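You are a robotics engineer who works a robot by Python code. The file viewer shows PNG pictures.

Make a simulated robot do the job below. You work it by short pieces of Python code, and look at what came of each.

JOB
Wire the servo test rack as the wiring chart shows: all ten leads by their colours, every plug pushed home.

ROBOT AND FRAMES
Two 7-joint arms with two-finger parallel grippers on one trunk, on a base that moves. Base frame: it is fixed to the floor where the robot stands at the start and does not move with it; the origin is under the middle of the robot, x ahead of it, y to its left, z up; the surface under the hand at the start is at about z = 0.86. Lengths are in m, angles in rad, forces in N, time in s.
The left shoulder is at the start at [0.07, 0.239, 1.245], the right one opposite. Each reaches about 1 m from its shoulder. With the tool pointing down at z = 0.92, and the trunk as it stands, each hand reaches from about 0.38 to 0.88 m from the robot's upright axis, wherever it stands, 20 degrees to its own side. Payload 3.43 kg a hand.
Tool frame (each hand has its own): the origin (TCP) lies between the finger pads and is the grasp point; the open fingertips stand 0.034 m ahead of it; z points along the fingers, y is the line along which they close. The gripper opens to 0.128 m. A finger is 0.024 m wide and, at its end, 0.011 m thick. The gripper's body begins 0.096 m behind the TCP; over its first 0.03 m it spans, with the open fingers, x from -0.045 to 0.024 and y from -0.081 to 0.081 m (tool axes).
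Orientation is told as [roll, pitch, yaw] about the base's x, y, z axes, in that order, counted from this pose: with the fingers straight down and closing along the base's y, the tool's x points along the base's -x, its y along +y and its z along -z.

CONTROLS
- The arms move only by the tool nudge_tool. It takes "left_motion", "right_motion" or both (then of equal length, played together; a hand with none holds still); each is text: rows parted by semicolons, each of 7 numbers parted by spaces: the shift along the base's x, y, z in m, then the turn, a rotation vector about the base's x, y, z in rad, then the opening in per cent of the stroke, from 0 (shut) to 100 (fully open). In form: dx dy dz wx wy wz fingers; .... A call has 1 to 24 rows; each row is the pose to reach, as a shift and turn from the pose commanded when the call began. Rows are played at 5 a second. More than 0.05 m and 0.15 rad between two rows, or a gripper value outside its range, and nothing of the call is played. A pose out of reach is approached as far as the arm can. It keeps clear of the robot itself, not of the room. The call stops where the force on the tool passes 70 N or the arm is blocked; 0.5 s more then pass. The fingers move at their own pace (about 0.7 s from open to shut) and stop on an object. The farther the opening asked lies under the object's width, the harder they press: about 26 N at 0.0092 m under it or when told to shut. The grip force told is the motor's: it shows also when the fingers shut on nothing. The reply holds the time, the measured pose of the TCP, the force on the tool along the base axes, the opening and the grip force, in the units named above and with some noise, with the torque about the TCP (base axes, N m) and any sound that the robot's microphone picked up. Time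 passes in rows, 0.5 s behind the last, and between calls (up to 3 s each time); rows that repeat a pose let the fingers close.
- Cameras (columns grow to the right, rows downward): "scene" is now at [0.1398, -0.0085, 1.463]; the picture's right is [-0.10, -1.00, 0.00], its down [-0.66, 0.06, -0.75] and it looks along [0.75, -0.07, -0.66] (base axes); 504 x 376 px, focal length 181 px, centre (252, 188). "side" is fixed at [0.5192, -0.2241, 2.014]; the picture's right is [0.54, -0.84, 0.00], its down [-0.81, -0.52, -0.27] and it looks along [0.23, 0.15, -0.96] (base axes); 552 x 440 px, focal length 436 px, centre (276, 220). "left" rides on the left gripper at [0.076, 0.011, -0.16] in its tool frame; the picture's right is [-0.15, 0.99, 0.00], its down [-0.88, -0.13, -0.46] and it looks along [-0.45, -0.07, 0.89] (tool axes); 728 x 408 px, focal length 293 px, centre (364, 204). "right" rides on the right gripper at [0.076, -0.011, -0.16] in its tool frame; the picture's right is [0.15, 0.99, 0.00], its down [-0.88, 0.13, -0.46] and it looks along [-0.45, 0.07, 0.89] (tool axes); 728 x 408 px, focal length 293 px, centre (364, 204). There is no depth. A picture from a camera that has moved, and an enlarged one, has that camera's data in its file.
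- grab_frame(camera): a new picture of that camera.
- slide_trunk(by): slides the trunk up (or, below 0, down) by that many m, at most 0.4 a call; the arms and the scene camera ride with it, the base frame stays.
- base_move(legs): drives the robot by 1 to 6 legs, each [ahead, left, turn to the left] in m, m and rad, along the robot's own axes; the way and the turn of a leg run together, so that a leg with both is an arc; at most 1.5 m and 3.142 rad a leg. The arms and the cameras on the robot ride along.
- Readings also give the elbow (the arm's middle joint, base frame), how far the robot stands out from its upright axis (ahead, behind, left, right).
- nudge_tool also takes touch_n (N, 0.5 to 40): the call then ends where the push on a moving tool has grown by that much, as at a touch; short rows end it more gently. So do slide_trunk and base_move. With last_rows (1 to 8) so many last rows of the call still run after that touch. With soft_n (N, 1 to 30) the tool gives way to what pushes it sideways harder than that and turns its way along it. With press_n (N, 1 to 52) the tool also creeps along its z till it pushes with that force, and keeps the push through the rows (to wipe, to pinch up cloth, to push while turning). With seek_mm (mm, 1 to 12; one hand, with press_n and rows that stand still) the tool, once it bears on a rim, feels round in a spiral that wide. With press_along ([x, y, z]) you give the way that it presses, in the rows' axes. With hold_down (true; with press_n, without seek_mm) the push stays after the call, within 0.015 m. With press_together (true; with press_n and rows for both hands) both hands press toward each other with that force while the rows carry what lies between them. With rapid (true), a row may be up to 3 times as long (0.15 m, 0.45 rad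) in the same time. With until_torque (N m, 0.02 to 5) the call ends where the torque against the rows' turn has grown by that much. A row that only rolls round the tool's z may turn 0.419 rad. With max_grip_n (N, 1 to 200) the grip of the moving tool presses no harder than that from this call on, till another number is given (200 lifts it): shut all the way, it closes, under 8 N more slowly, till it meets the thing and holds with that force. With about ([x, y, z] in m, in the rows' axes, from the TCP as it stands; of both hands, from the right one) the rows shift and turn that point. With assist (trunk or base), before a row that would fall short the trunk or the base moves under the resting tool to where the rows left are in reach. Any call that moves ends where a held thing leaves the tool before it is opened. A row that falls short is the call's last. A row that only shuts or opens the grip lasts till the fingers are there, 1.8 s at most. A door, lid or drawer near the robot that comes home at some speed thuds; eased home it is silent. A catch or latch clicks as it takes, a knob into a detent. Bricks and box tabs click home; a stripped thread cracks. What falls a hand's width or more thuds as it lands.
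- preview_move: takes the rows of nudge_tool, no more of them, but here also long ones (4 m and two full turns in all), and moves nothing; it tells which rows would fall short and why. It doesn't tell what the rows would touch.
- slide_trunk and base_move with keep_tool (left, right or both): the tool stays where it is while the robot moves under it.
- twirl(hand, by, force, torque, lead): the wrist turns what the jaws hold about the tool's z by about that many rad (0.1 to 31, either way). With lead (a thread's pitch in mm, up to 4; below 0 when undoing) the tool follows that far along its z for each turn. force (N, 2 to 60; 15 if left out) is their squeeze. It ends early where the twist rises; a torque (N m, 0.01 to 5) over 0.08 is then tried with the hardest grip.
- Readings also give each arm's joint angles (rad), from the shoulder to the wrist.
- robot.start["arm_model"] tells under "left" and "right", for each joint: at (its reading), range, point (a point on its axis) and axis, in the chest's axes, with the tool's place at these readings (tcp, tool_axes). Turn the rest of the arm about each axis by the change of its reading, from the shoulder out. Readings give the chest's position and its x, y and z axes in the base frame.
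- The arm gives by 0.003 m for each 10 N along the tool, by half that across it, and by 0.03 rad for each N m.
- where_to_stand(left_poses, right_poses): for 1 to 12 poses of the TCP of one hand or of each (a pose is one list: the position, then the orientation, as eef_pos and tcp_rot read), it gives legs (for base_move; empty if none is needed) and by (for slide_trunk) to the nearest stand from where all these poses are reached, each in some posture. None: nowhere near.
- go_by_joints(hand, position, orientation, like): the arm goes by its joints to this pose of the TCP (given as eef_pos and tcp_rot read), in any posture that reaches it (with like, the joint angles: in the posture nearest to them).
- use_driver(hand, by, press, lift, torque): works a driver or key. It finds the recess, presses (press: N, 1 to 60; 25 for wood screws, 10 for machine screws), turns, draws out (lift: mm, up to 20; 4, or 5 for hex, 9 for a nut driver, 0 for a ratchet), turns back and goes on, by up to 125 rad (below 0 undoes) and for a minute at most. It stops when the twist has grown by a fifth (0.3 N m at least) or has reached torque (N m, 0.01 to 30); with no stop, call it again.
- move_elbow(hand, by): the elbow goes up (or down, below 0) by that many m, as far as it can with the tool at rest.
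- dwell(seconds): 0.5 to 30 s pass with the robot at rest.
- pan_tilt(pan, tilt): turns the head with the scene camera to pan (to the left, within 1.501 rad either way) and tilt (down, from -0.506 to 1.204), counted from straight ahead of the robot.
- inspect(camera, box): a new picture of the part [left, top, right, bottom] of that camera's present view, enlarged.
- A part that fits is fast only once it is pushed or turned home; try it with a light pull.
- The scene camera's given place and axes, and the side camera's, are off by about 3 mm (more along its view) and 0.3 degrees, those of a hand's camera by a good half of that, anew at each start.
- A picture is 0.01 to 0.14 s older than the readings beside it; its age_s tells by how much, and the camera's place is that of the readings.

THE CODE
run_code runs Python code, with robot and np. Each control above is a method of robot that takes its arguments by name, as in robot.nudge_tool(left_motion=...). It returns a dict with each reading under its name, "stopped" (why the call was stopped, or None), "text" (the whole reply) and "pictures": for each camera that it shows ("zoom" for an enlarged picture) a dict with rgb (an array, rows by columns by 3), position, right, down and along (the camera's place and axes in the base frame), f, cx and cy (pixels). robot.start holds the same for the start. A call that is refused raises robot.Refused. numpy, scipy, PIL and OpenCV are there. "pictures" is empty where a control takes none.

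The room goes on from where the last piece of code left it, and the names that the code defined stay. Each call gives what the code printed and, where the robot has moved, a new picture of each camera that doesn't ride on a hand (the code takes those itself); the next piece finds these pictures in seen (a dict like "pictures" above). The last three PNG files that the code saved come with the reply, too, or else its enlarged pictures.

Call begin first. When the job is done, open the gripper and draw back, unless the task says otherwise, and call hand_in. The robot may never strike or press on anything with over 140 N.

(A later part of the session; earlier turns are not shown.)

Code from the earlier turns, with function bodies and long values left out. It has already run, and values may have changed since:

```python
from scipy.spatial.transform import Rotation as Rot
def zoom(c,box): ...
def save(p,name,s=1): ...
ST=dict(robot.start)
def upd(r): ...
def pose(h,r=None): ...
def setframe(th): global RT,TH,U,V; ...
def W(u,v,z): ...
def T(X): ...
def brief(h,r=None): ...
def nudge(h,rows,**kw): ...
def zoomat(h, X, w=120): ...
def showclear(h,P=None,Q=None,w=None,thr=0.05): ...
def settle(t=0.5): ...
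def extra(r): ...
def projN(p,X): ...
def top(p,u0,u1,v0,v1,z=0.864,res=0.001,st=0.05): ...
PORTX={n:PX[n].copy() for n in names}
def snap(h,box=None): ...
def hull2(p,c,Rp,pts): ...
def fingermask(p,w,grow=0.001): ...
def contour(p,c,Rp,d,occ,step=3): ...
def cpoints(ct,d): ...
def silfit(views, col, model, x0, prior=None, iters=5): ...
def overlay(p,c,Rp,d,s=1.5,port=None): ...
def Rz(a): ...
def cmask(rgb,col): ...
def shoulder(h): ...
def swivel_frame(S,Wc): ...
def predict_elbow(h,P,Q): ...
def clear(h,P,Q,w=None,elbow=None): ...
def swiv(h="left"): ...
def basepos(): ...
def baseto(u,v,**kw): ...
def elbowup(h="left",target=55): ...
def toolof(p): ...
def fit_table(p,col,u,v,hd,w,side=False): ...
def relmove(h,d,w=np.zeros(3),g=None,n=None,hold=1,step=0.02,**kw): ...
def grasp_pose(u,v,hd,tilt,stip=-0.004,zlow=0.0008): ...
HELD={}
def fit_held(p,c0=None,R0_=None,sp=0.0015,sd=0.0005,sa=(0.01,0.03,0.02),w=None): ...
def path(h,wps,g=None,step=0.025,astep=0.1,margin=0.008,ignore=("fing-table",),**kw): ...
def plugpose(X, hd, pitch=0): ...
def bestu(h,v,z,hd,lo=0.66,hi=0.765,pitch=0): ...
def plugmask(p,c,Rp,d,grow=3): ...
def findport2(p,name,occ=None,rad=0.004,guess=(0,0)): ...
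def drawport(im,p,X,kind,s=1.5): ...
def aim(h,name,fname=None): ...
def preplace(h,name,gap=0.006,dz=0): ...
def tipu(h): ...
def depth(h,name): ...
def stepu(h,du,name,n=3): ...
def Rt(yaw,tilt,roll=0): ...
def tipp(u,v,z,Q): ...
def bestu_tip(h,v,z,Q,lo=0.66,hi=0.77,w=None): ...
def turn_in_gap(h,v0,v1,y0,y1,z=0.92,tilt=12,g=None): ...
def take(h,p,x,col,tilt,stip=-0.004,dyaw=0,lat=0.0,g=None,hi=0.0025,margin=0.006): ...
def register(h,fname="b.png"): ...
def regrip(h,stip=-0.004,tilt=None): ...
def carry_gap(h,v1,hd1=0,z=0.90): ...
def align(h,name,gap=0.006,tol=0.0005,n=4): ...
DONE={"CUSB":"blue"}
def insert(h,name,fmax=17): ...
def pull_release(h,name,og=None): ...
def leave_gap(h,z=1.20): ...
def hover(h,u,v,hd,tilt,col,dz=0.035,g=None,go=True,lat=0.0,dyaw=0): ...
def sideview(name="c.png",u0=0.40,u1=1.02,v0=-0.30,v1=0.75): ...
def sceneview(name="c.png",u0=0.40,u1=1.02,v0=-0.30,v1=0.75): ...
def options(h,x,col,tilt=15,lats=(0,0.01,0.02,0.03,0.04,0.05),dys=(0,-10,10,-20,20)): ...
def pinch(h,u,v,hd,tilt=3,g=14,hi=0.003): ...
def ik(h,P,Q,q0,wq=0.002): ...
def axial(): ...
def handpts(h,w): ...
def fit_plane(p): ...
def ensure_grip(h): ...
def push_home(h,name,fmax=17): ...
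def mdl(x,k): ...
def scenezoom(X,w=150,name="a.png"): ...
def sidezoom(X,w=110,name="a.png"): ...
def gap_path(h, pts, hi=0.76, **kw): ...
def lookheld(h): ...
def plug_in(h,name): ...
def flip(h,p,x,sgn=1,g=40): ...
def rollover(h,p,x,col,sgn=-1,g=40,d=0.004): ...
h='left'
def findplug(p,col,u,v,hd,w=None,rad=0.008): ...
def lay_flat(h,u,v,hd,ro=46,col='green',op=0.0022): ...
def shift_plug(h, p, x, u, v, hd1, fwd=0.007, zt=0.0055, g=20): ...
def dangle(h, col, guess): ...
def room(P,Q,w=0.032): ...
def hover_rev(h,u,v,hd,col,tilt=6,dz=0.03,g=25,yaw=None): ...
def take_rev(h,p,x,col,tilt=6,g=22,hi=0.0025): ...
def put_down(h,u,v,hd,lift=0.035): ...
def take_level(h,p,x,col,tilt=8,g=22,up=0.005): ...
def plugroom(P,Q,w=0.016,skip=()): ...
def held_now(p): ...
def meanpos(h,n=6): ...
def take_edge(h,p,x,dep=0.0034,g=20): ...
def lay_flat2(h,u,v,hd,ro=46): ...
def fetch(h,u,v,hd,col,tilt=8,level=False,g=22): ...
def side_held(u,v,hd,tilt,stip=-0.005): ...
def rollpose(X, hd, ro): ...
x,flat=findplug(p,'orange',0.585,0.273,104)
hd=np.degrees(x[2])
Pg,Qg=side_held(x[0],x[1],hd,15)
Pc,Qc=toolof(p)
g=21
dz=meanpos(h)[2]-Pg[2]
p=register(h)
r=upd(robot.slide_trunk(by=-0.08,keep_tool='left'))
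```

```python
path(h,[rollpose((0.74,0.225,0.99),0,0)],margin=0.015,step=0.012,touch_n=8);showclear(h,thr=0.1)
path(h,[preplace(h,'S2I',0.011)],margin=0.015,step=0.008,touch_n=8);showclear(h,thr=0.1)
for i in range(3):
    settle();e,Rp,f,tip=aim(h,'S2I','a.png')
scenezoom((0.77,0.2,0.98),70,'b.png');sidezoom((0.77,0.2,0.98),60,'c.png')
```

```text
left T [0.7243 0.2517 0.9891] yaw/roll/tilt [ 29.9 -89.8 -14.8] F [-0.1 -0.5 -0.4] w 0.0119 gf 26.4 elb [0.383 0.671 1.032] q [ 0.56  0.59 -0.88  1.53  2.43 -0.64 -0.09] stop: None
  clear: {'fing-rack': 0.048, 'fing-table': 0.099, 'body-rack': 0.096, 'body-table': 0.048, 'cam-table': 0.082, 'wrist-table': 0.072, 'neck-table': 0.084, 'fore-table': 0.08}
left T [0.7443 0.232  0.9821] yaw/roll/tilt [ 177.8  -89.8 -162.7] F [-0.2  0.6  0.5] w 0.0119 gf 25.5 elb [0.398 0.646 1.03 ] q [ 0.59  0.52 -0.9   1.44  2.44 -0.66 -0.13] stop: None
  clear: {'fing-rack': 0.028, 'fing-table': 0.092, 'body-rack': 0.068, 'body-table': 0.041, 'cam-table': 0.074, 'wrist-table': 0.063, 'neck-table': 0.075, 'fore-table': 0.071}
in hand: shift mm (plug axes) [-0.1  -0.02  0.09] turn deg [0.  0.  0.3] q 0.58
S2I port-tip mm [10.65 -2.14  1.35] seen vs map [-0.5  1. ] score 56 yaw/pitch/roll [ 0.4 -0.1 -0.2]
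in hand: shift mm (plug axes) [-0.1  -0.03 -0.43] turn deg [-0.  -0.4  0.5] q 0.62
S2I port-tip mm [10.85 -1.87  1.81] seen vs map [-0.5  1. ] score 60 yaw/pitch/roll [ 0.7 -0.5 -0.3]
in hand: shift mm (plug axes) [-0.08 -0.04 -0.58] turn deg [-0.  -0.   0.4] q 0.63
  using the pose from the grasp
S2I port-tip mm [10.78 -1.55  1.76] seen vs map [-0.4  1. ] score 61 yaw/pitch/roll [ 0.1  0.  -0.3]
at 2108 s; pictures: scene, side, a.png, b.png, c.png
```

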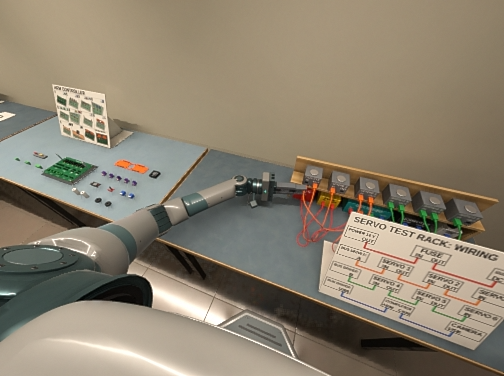

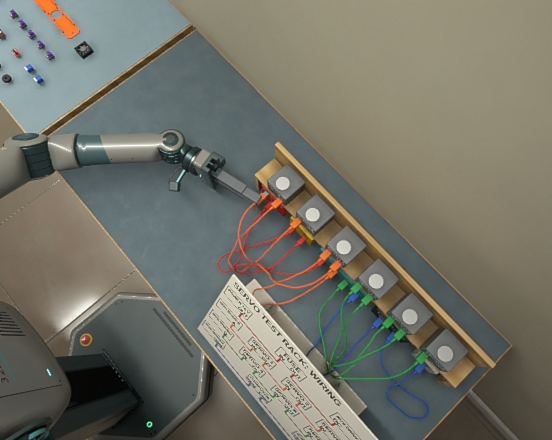

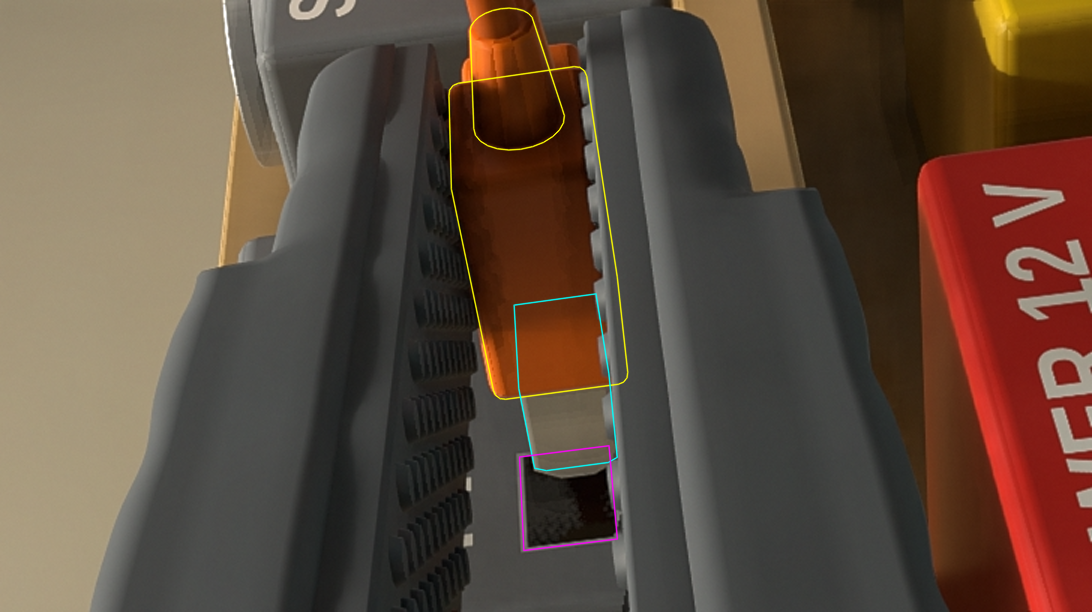

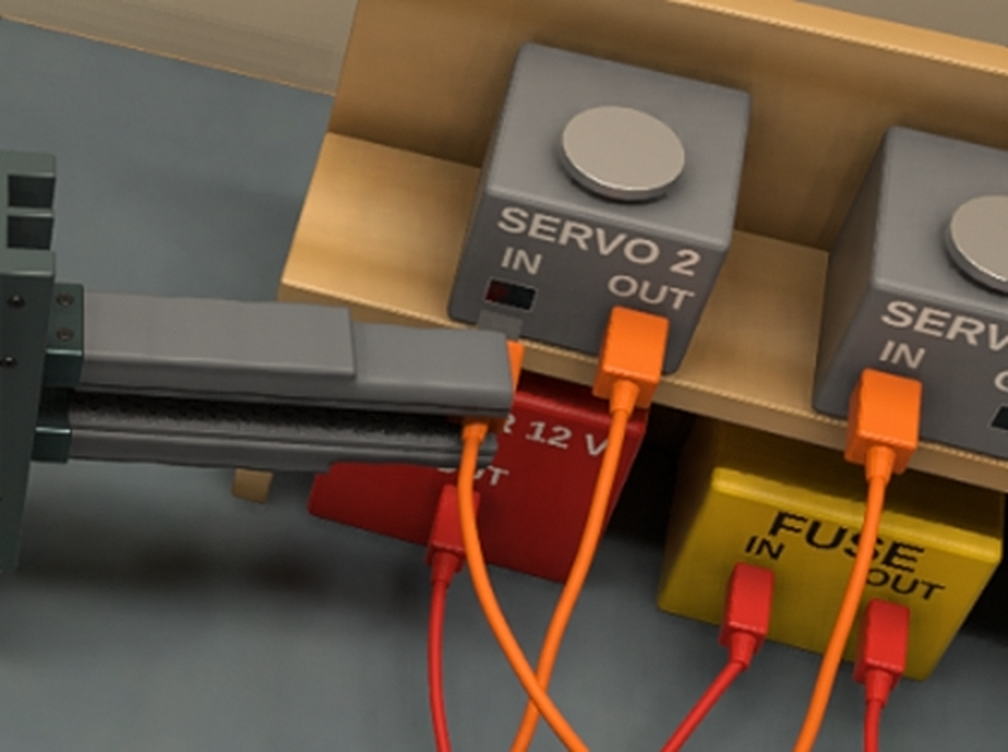

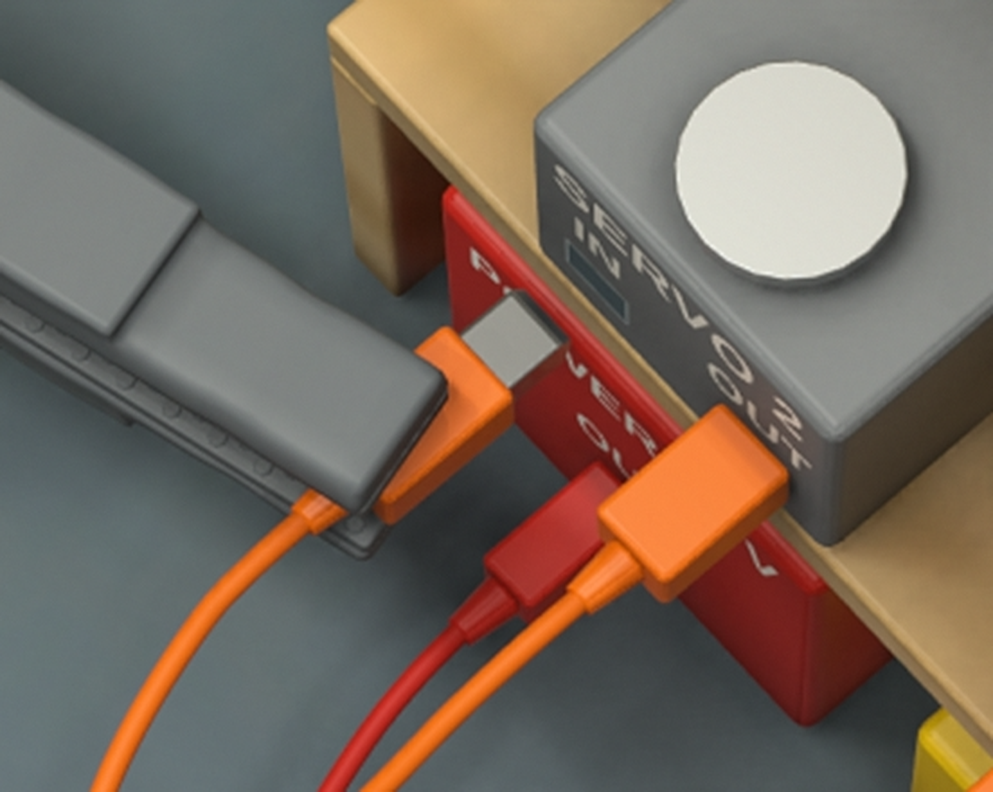

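```python
FIXREF=True
for i in range(5):
    es=[];ws=[]
    for k in range(2):
        settle();e,Rp,f,tip=aim(h,'S2I','a.png');es.append(e);ws.append(Rot.from_matrix(RT@Rp.T).as_rotvec())
    e=np.mean(es,0);w=np.mean(ws,0);assert f['s']>18
    if max(abs(e[1]),abs(e[2]))<0.0005 and np.linalg.norm(w)<0.015: break
    if np.linalg.norm(w)<0.012: w=np.zeros(3)
    P,Q=pose(h);relmove(h,W(min(e[0]-0.008,0.002),e[1],e[2])-np.cross(w,tip-P),w)
print(np.round(e*1000,2));assert max(abs(e[1]),abs(e[2]))<0.0008
ok=insert(h,'S2I');print(ok);brief(h)
sidezoom((0.78,0.2,0.98),50,'c.png');scenezoom((0.77,0.2,0.98),70,'b.png')
```

```text
in hand: shift mm (plug axes) [-0.12 -0.02  0.07] turn deg [0.  0.  0.4] q 0.6
  using the pose from the grasp
S2I port-tip mm [10.78 -1.55  1.75] seen vs map [-0.4  1. ] score 60 yaw/pitch/roll [ 0.1  0.  -0.3]
in hand: shift mm (plug axes) [-0.1  -0.04 -0.59] turn deg [-0.  -0.   0.5] q 0.61
  using the pose from the grasp
S2I port-tip mm [10.73 -1.56  1.7 ] seen vs map [-0.4  1. ] score 57 yaw/pitch/roll [ 0.1  0.  -0.3]
in hand: shift mm (plug axes) [-0.07 -0.03  0.07] turn deg [ 0.  -0.   0.1] q 0.67
  using the pose from the grasp
S2I port-tip mm [ 7.36  0.97 -0.38] seen vs map [0.8 0.6] score 49 yaw/pitch/roll [ 0.2  0.  -0.2]
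in hand: shift mm (plug axes) [-0.08 -0.03  0.07] turn deg [ 0.  -0.   0.1] q 0.67
  using the pose from the grasp
S2I port-tip mm [ 7.4   1.04 -0.28] seen vs map [0.8 0.6] score 50 yaw/pitch/roll [ 0.2  0.  -0.2]
in hand: shift mm (plug axes) [-0.07 -0.02  0.07] turn deg [ 0.  -0.   0.1] q 0.67
  using the pose from the grasp
S2I port-tip mm [ 9.27 -0.68 -0.09] seen vs map [-0.6  0.1] score 49 yaw/pitch/roll [ 0.2  0.1 -0.2]
in hand: shift mm (plug axes) [-0.06 -0.03  0.07] turn deg [ 0.  -0.   0.1] q 0.67
  using the pose from the grasp
S2I port-tip mm [ 9.22 -0.79 -0.08] seen vs map [-0.7  0.1] score 51 yaw/pitch/roll [ 0.2  0.1 -0.2]
in hand: shift mm (plug axes) [-0.08 -0.02  0.08] turn deg [ 0.  -0.1  0.1] q 0.67
  using the pose from the grasp
S2I port-tip mm [ 7.7  -0.04 -0.08] seen vs map [-0.1  0.7] score 45 yaw/pitch/roll [ 0.1  0.  -0.2]
in hand: shift mm (plug axes) [-0.07 -0.02  0.07] turn deg [ 0.  -0.   0.1] q 0.67
  using the pose from the grasp
S2I port-tip mm [ 7.76  0.08 -0.08] seen vs map [0.  0.7] score 49 yaw/pitch/roll [ 0.1  0.  -0.2]
[ 7.73  0.02 -0.08]
first stop: depth 3.6 F [-4.5  1.4 -0.3]
  du 0.0015 depth 4.9 F [-3.5  1.2  0.1]
  du 0.0015 depth 5.4 F [-5.9  2.1  0.7]
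  du 0.0015 depth 6.0 F [-8.2  2.3  0.2]
  du 0.0015 depth 6.6 F [-9.7  3.8  1.8]
  du 0.0015 depth 10.9 F [-8.7  2.3 -0.3]
  | heard: snap
  du 0.0015 depth 11.1 F [-8.9  0.9 -0.6]
  du 0.0012 depth 10.7 F [-9.8  2.4 -0.3]
  du 0.0012 depth 10.8 F [-10.4   1.8  -1. ]
  du 0.0012 depth 10.8 F [-14.3   2.6   0.9]
True
left T [0.7663 0.2307 0.9833] yaw/roll/tilt [ 168.4  -89.6 -154.2] F [-14.3   2.6   0.9] w 0.0119 gf 25.5 elb [0.421 0.629 1.036] q [ 0.64  0.48 -0.89  1.33  2.44 -0.73 -0.13] stop: None
at 2123 s; pictures: scene, side, a.png, c.png, b.png
```

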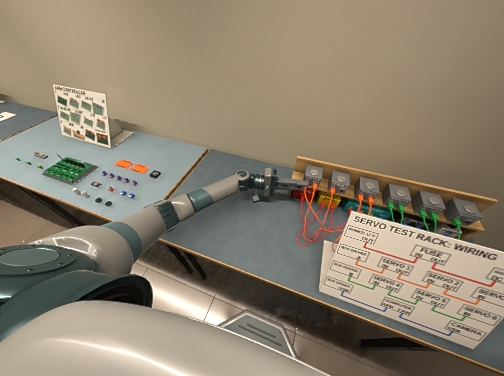

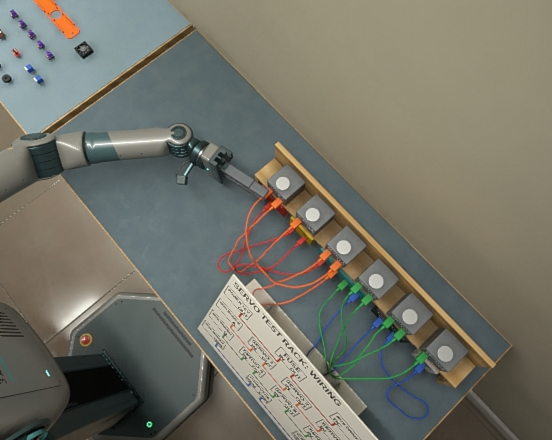

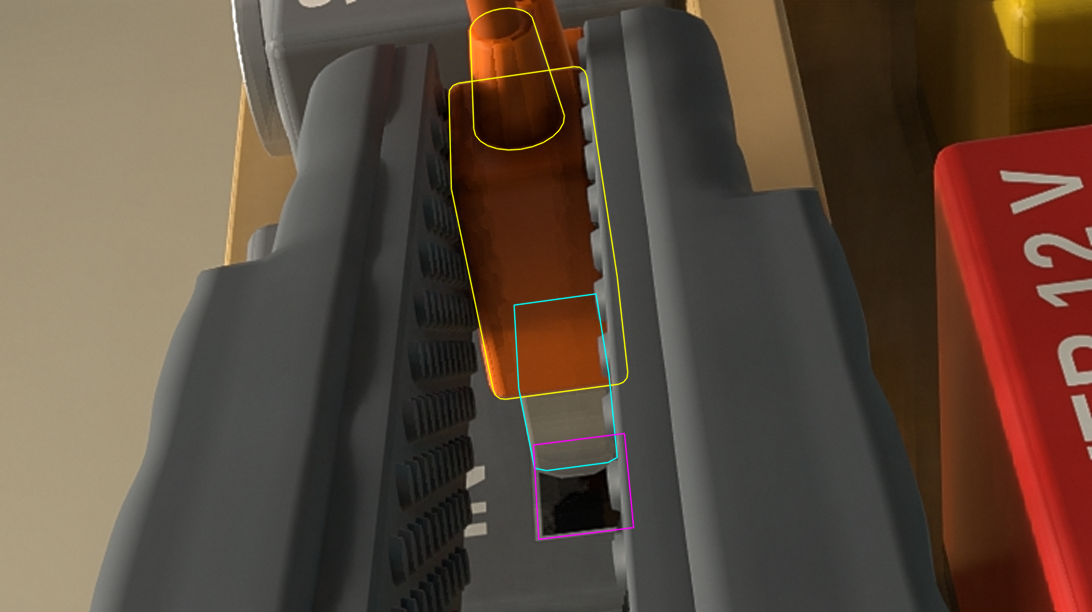

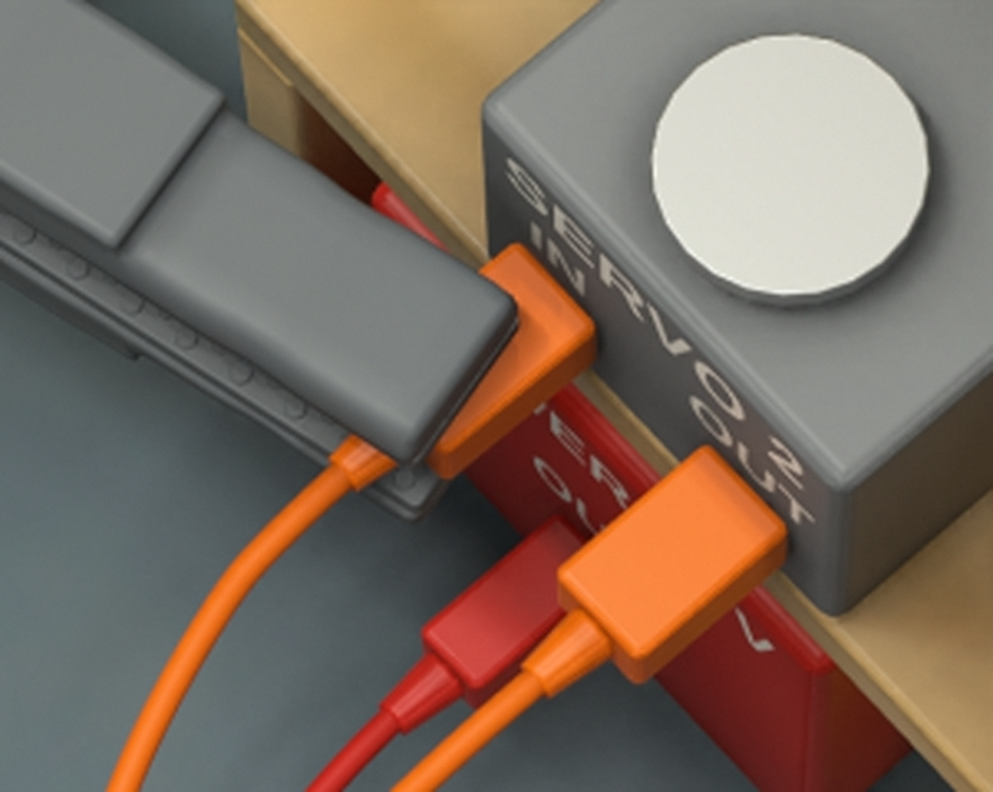

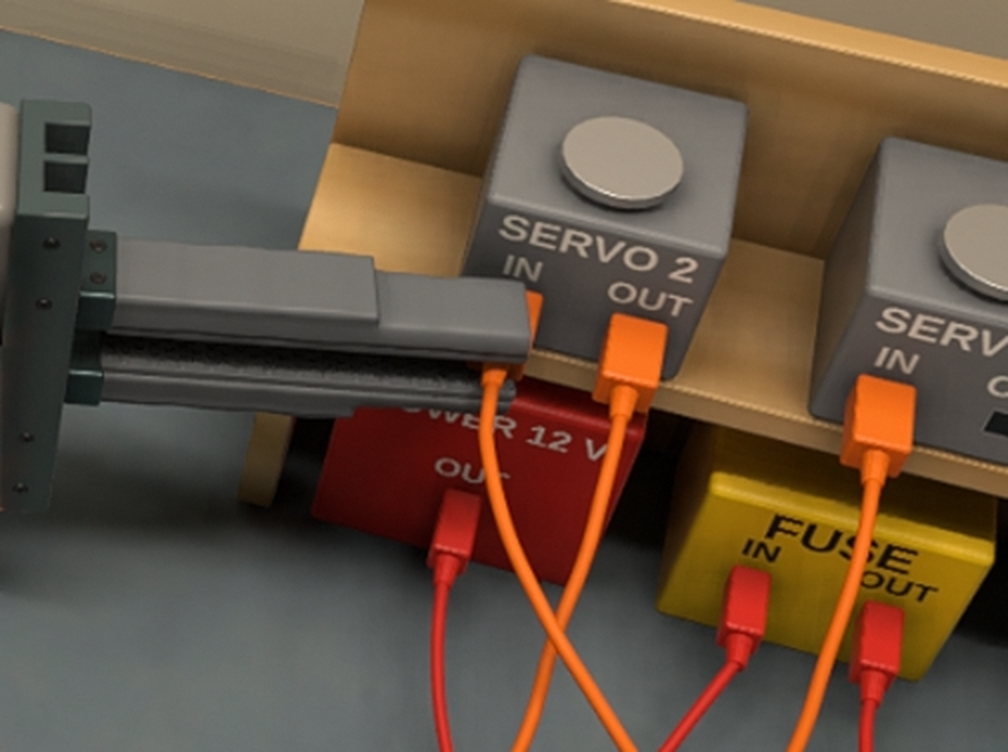

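```python
FIXREF=False
d1=depth(h,'S2I')
for i in range(9):
    F=T(ST[h+"_wrist_force"]);r,F=stepu(h,-0.003 if F[0]<-6 else -0.0012,'S2I')
    if F[0]>1.5: break
d2=depth(h,'S2I');stepu(h,0.001,'S2I');print('pull test',d1,d2);assert d1-d2<2
nudge(h,[[0,0,0,0,0,0,16]]*3)
P,Q=pose(h);relmove(h,-0.04*Q[:,2],step=0.006,touch_n=5);brief(h);DONE['S2I']='orange'
settle();save(zoomat(h,PORTX['S2I']-0.012*U,150),'a.png',1.5)
P,Q=pose(h);path(h,[(P+W(-0.03,0.04,0.02),Q),(P+W(-0.05,0.05,0.08),Q)],margin=0.015,step=0.012)
settle();save(snap(h),'b.png',1.5);showclear(h,thr=0.12)
```

```text
du -0.003 depth 10.8 F [-9.1  0.9 -0.3]
  du -0.003 depth 10.8 F [-3.   0.4 -0.9]
  du -0.0012 depth 10.8 F [-0.  -0.2 -0.5]
  du -0.0012 depth 10.8 F [ 3.4 -1.3  0. ]
  du 0.001 depth 10.8 F [ 4.1 -1.3  0.6]
pull test 10.8 10.8
left T [0.7551 0.2682 0.9844] yaw/roll/tilt [ 141.5  -89.8 -126.3] F [-0.3 -0.6  0.7] w 0.021 gf 0.0 elb [0.399 0.652 1.034] q [ 0.59  0.55 -0.84  1.4   2.44 -0.74 -0.12] stop: None
left T [0.7056 0.3187 1.0623] yaw/roll/tilt [ 134.1  -89.7 -118.9] F [ 0.2 -0.7 -0.6] w 0.021 gf 0.0 elb [0.359 0.736 1.078] q [ 0.57  0.78 -0.83  1.72  2.47 -0.63  0.03] stop: None
  clear: {'fing-rack': 0.097}
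at 2134 s; pictures: scene, side, a.png, b.png
```

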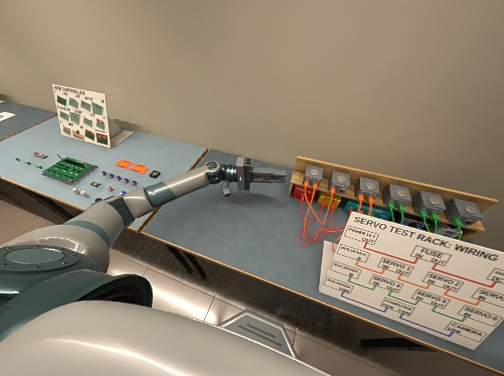

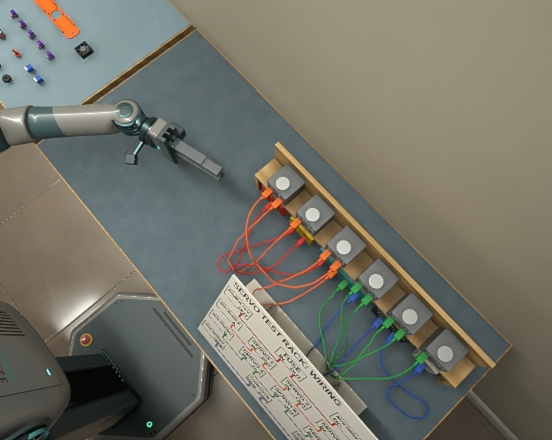

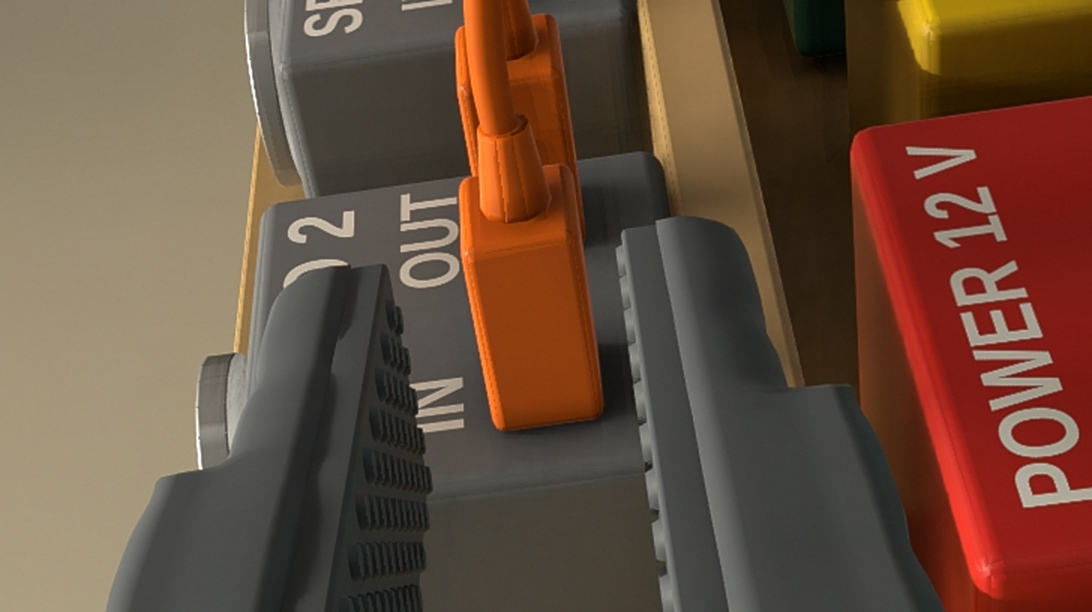

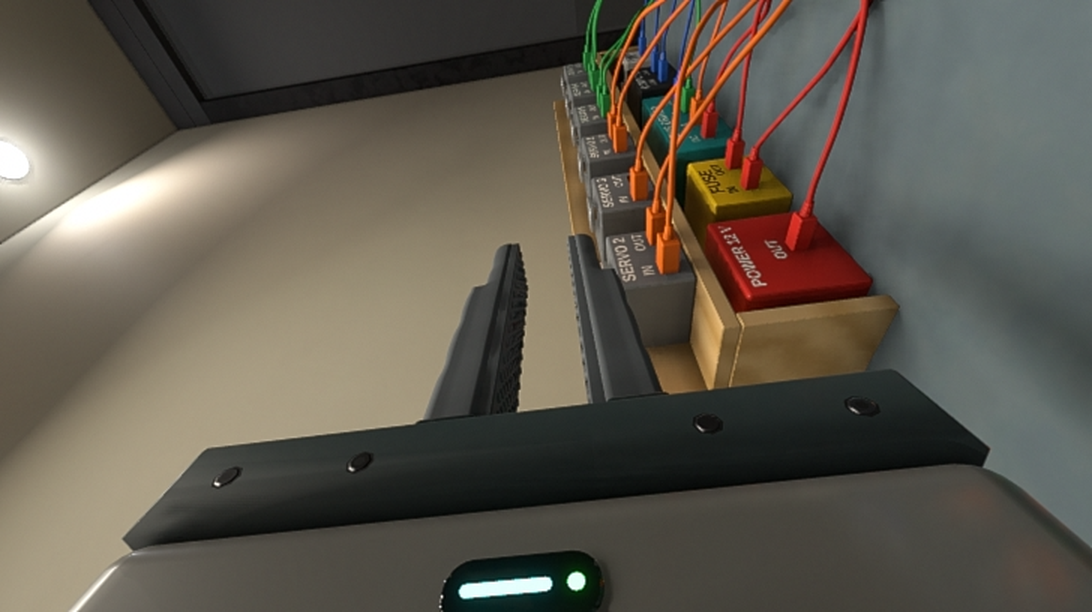

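```python
for X,ro in [((0.70,0.30,1.08),15),((0.69,0.31,1.09),35),((0.68,0.32,1.10),60),((0.67,0.33,1.11),90)]:
    path(h,[rollpose(X,0,ro)],margin=0.02,astep=0.06)
path(h,[tipp(0.62,0.42,1.10,Rt(0,5))],g=60,margin=0.02);elbowup();settle()
for nm,v in (('a.png',0.14),('b.png',-0.07),('c.png',-0.28)):
    zz=sidezoom((0.77,v,0.94),105,'x.png')
    save(top(zz,0.72,0.84,v-0.115,v+0.115,0.985,0.00018,0.02),nm)
```

```text
left T [0.6848 0.3282 1.0864] yaw/roll/tilt [ -0.6 -75.6  15.4] F [-0.5  0.5  0.6] w 0.021 gf 0.1 elb [0.379 0.785 1.164] q [ 0.84  0.95 -1.12  1.91  2.22 -0.49  0.36] stop: None
left T [0.6785 0.3332 1.1075] yaw/roll/tilt [ -0.5 -54.6  15.5] F [ 0.1 -0.3  0. ] w 0.021 gf 0.0 elb [0.418 0.798 1.266] q [ 1.28  1.   -1.47  2.05  1.68 -0.57  1.  ] stop: None
left T [0.666  0.3347 1.1242] yaw/roll/tilt [  0.2 -30.1  14.7] F [0.2 0.1 0.3] w 0.021 gf 0.1 elb [0.469 0.76  1.328] q [ 1.54  0.87 -1.57  2.14  1.42 -0.99  1.37] stop: None
left T [0.6548 0.3295 1.1385] yaw/roll/tilt [-0.1  0.1 15.2] F [-0.2 -0.6  0.3] w 0.021 gf 0.1 elb [0.541 0.664 1.4  ] q [ 1.76  0.58 -1.71  2.12  1.42 -1.45  1.54] stop: None
left T [0.617  0.422  1.1342] yaw/roll/tilt [0.3 0.  4.9] F [1.1 0.2 0.2] w 0.0764 gf 0.1 elb [0.486 0.741 1.388] q [ 1.75  0.81 -1.69  2.16  1.59 -1.49  1.35] stop: None
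swivel 55.2 [ 2.22  0.63 -2.35  2.16  1.76 -1.    1.3 ]
at 2145 s; pictures: scene, side, b.png, x.png, c.png
```

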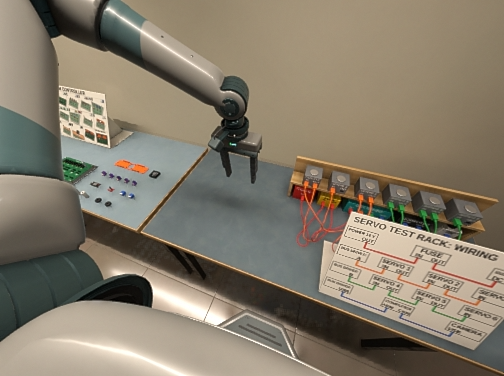

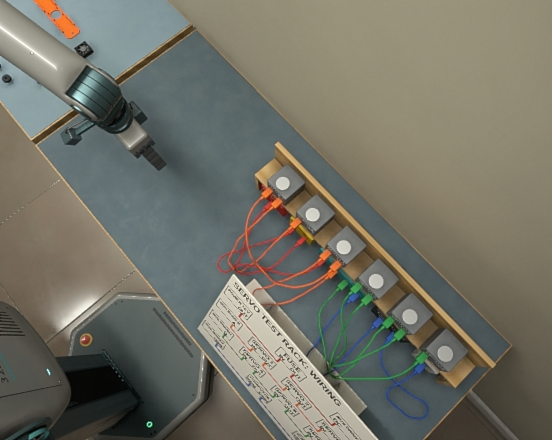

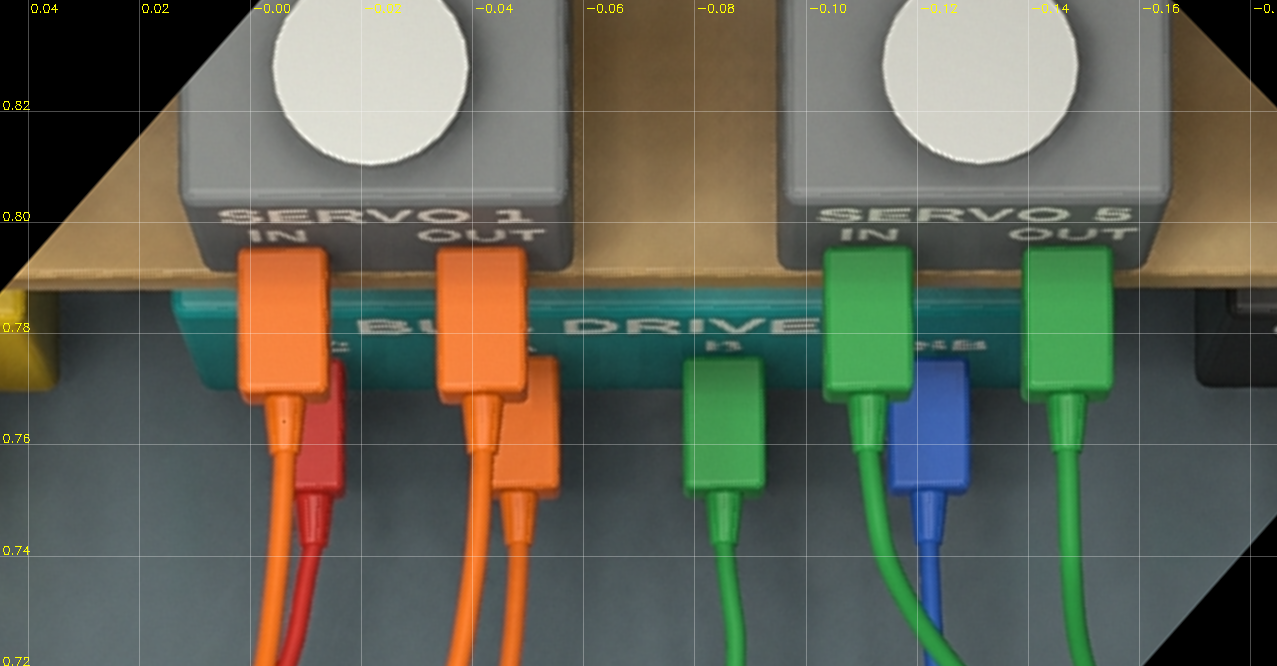

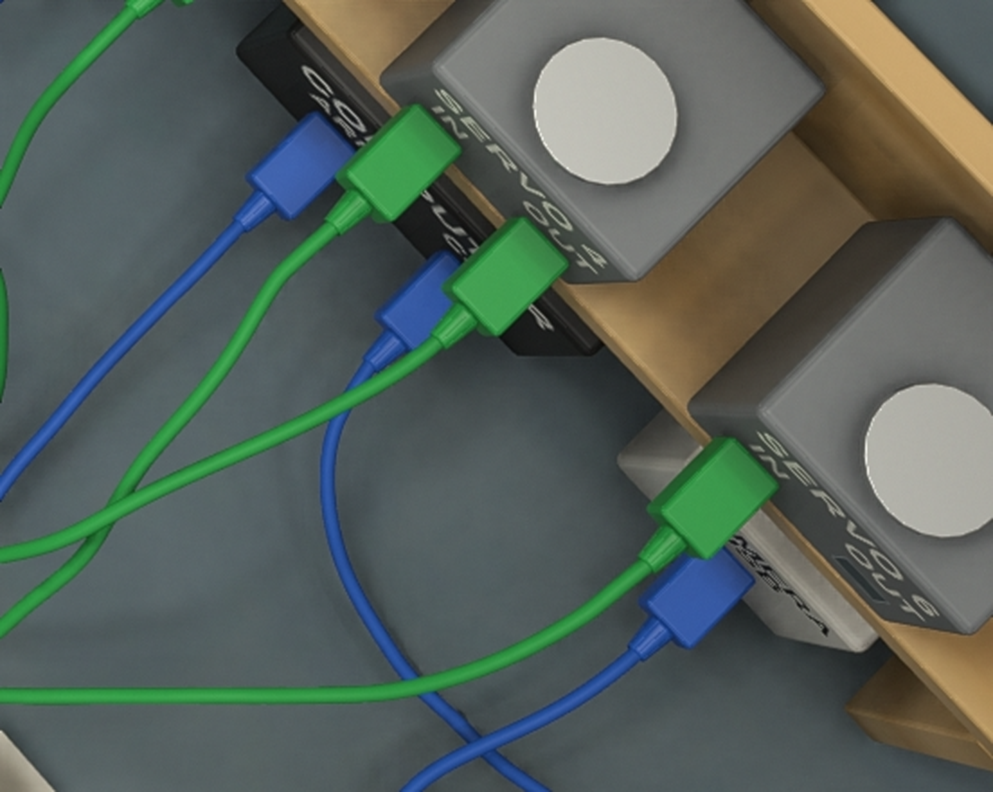

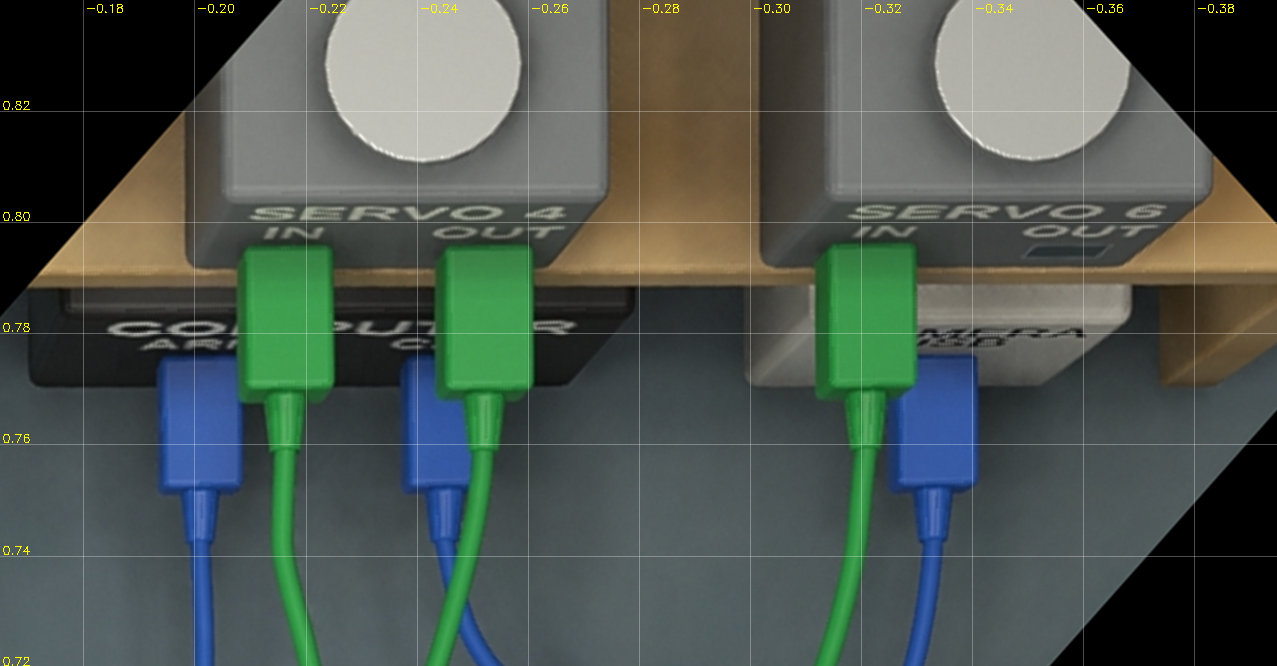

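```python
zz=sidezoom((0.77,0.14,0.94),105,'x.png');A=top(zz,0.72,0.84,0.025,0.255,0.985,0.00018,0.02)
r=upd(robot.pan_tilt(pan=-0.55,tilt=0.7))
s=snap('scene');xy=projN(s,np.array([W(0.43,0.09,0.86),W(0.43,-0.35,0.86),W(0.587,0.09,1.125),W(0.587,-0.35,1.125)]));lo=xy.min(0)-6;hi=xy.max(0)+6
zc=zoom('scene',[max(lo[0],0),max(lo[1],0),min(hi[0],504),min(hi[1],376)])
s1=snap('side');s0=robot.start['pictures']['side']
from PIL import Image
Image.fromarray(np.hstack([s0['rgb'],s1['rgb']]).astype(np.uint8)).resize((1656,660),Image.LANCZOS).save('c.png')
save(zc,'b.png',2);save(A,'a.png')
```

```text
at 2147 s; pictures: scene, side, c.png, b.png, a.png
```

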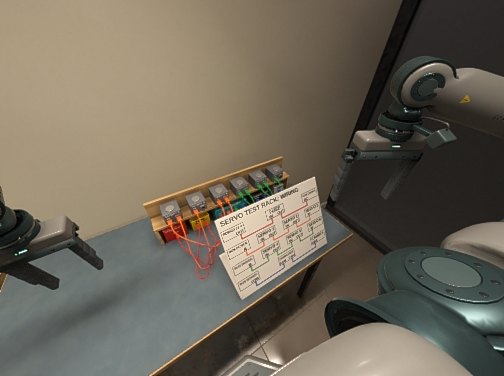

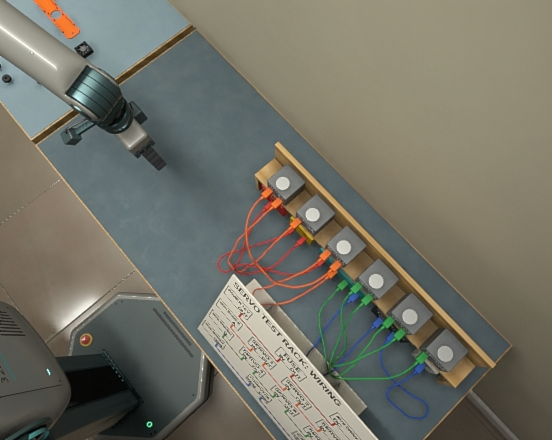

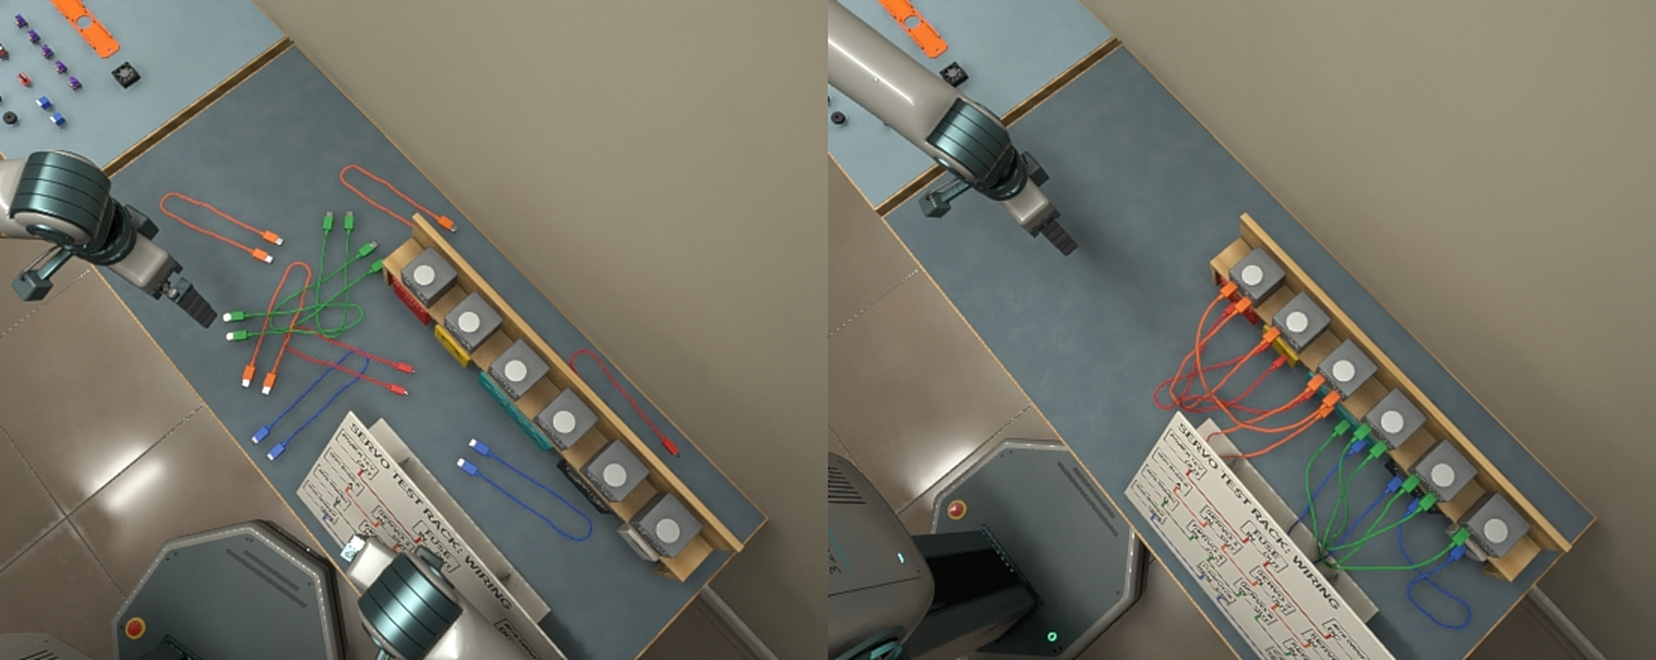

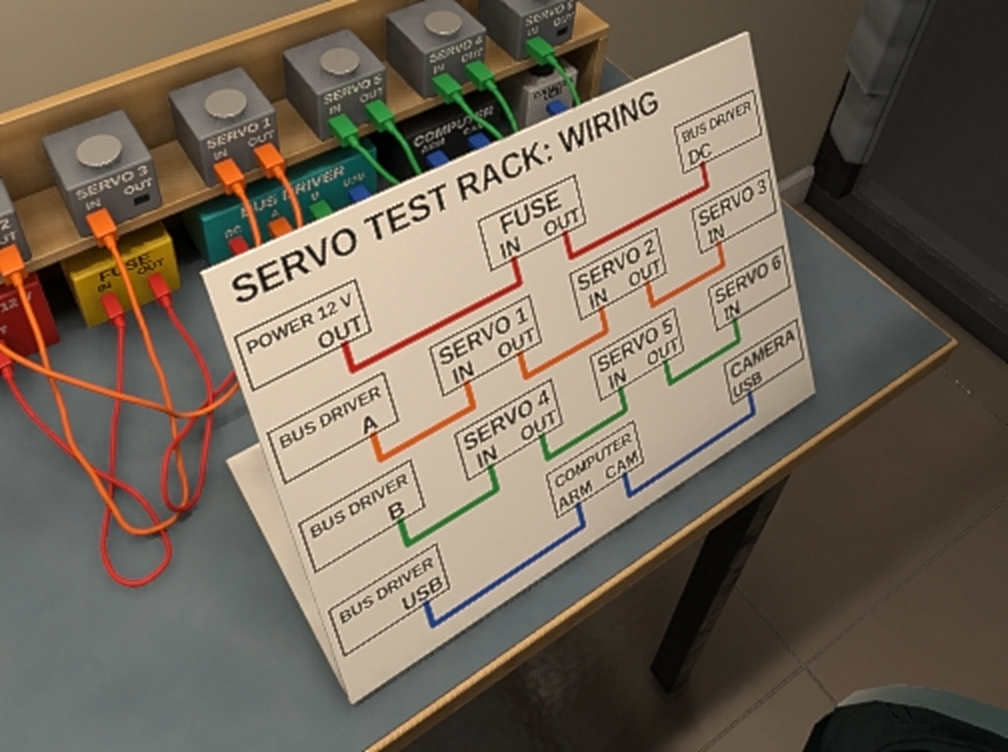

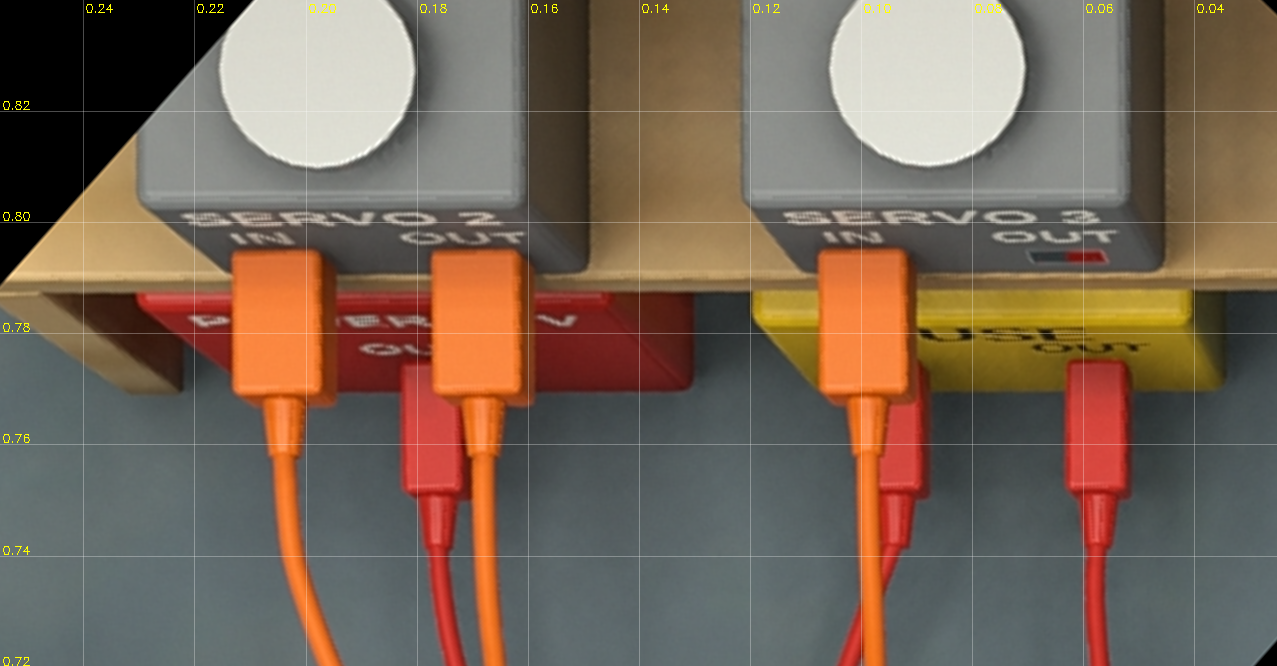

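```python
r = robot.nudge_tool(left_motion="0 0 0.02 0 0 0 100; 0 0 0.04 0 0 0 100; 0 0 0.04 0 0 0 100; 0 0 0.04 0 0 0 100")
print(r['text'])
from PIL import Image
p = robot.grab_frame(camera='side')['pictures']['side']['rgb']
Image.fromarray(p).resize((1104,880), Image.LANCZOS).save('/tmp/final_side.png')
```

```text
t: 2148.0
left_eef_pos: [0.7078, 0.2392, 1.1732]
left_tcp_rot: [0.002, -0.085, -0.266]
left_wrist_force: [-0.1, 0.0, 0.9]
left_mean force: [0.21, 0.15, 0.17]
left_wrist_torque: [-0.01, -0.03, 0.01]
left_gripper_width: 0.1274
left_grasp_force: 0.1
left_joint angles: [2.217, 0.688, -2.203, 2.143, 1.815, -1.145, 1.269]
left_elbow: [0.6308, 0.5557, 1.5288]
right_eef_pos: [0.2963, -0.3559, 1.2509]
right_tcp_rot: [-0.003, 0.002, -0.788]
right_wrist_force: [0.1, 0.3, -0.1]
right_mean force: [0.14, -0.09, 0.14]
right_wrist_torque: [-0.01, 0.01, 0.03]
right_gripper_width: 0.1282
right_grasp_force: 0.0
right_joint angles: [1.101, 1.82, -0.635, 2.403, -1.136, 1.799, -1.934]
right_elbow: [-0.0149, -0.458, 1.4033]
left joints allow a turn about the tool's z of: [4.189, -1.745]
trunk travel left (down, up): [-0.817, 0.123]
robot x, y, heading: [0.1548, 0.1772, -0.269]
stands out: [0.553, 0.299, 0.573, 0.743]
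chest position: [0.1565, 0.1758, 1.3375]
chest axes: [[0.9645, -0.264, -0.0025], [0.264, 0.9645, 0.0011], [0.0021, -0.0017, 1.0]]
head pan, tilt: [-0.55, 0.7]
at 2148 s; pictures: scene, side, final_side.png
```

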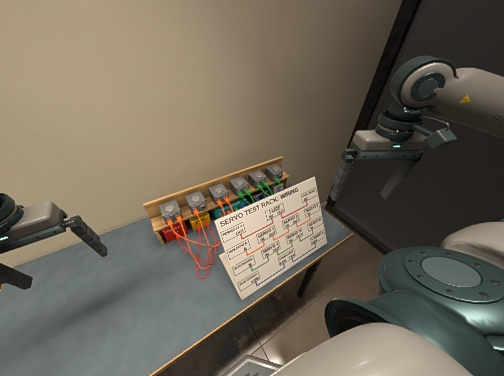

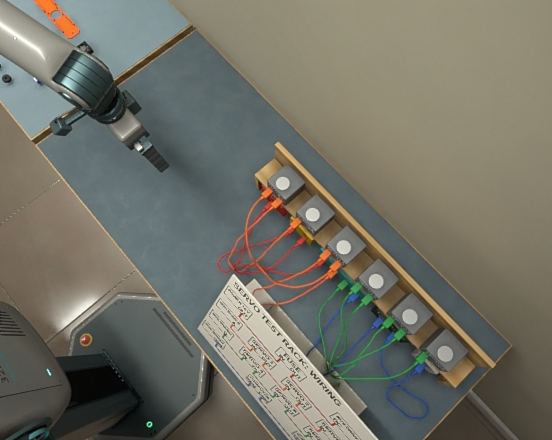

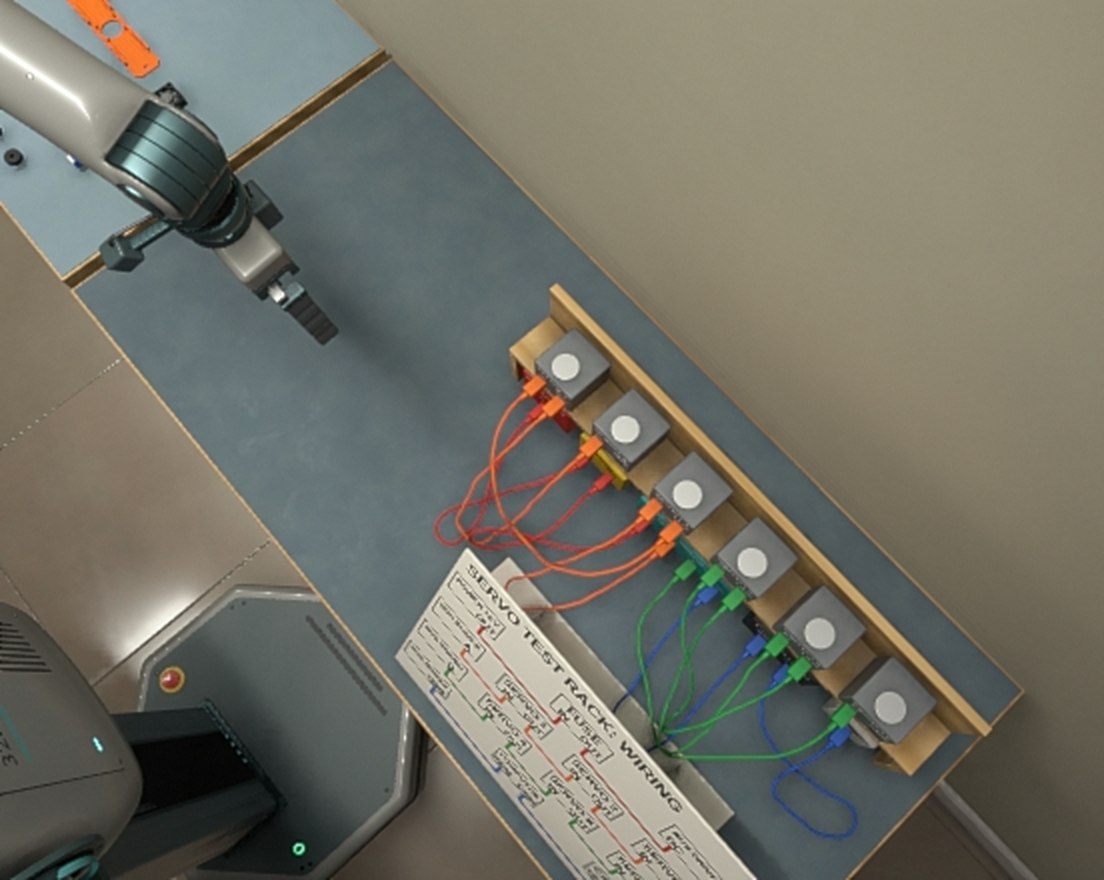

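```python
a = robot.inspect(camera='side', box=[235,160,355,290])['pictures']['zoom']['rgb']
b = robot.inspect(camera='side', box=[320,255,470,395])['pictures']['zoom']['rgb']
c = robot.inspect(camera='scene', box=[140,150,340,305])['pictures']['zoom']['rgb']
Image.fromarray(a).save('/tmp/fa.png'); Image.fromarray(b).save('/tmp/fb.png'); Image.fromarray(c).save('/tmp/fc.png')
print(a.shape,b.shape,c.shape)
```

```text
(440, 552, 3) (440, 552, 3) (376, 504, 3)
at 2148 s; pictures: fa.png, fb.png, fc.png
```

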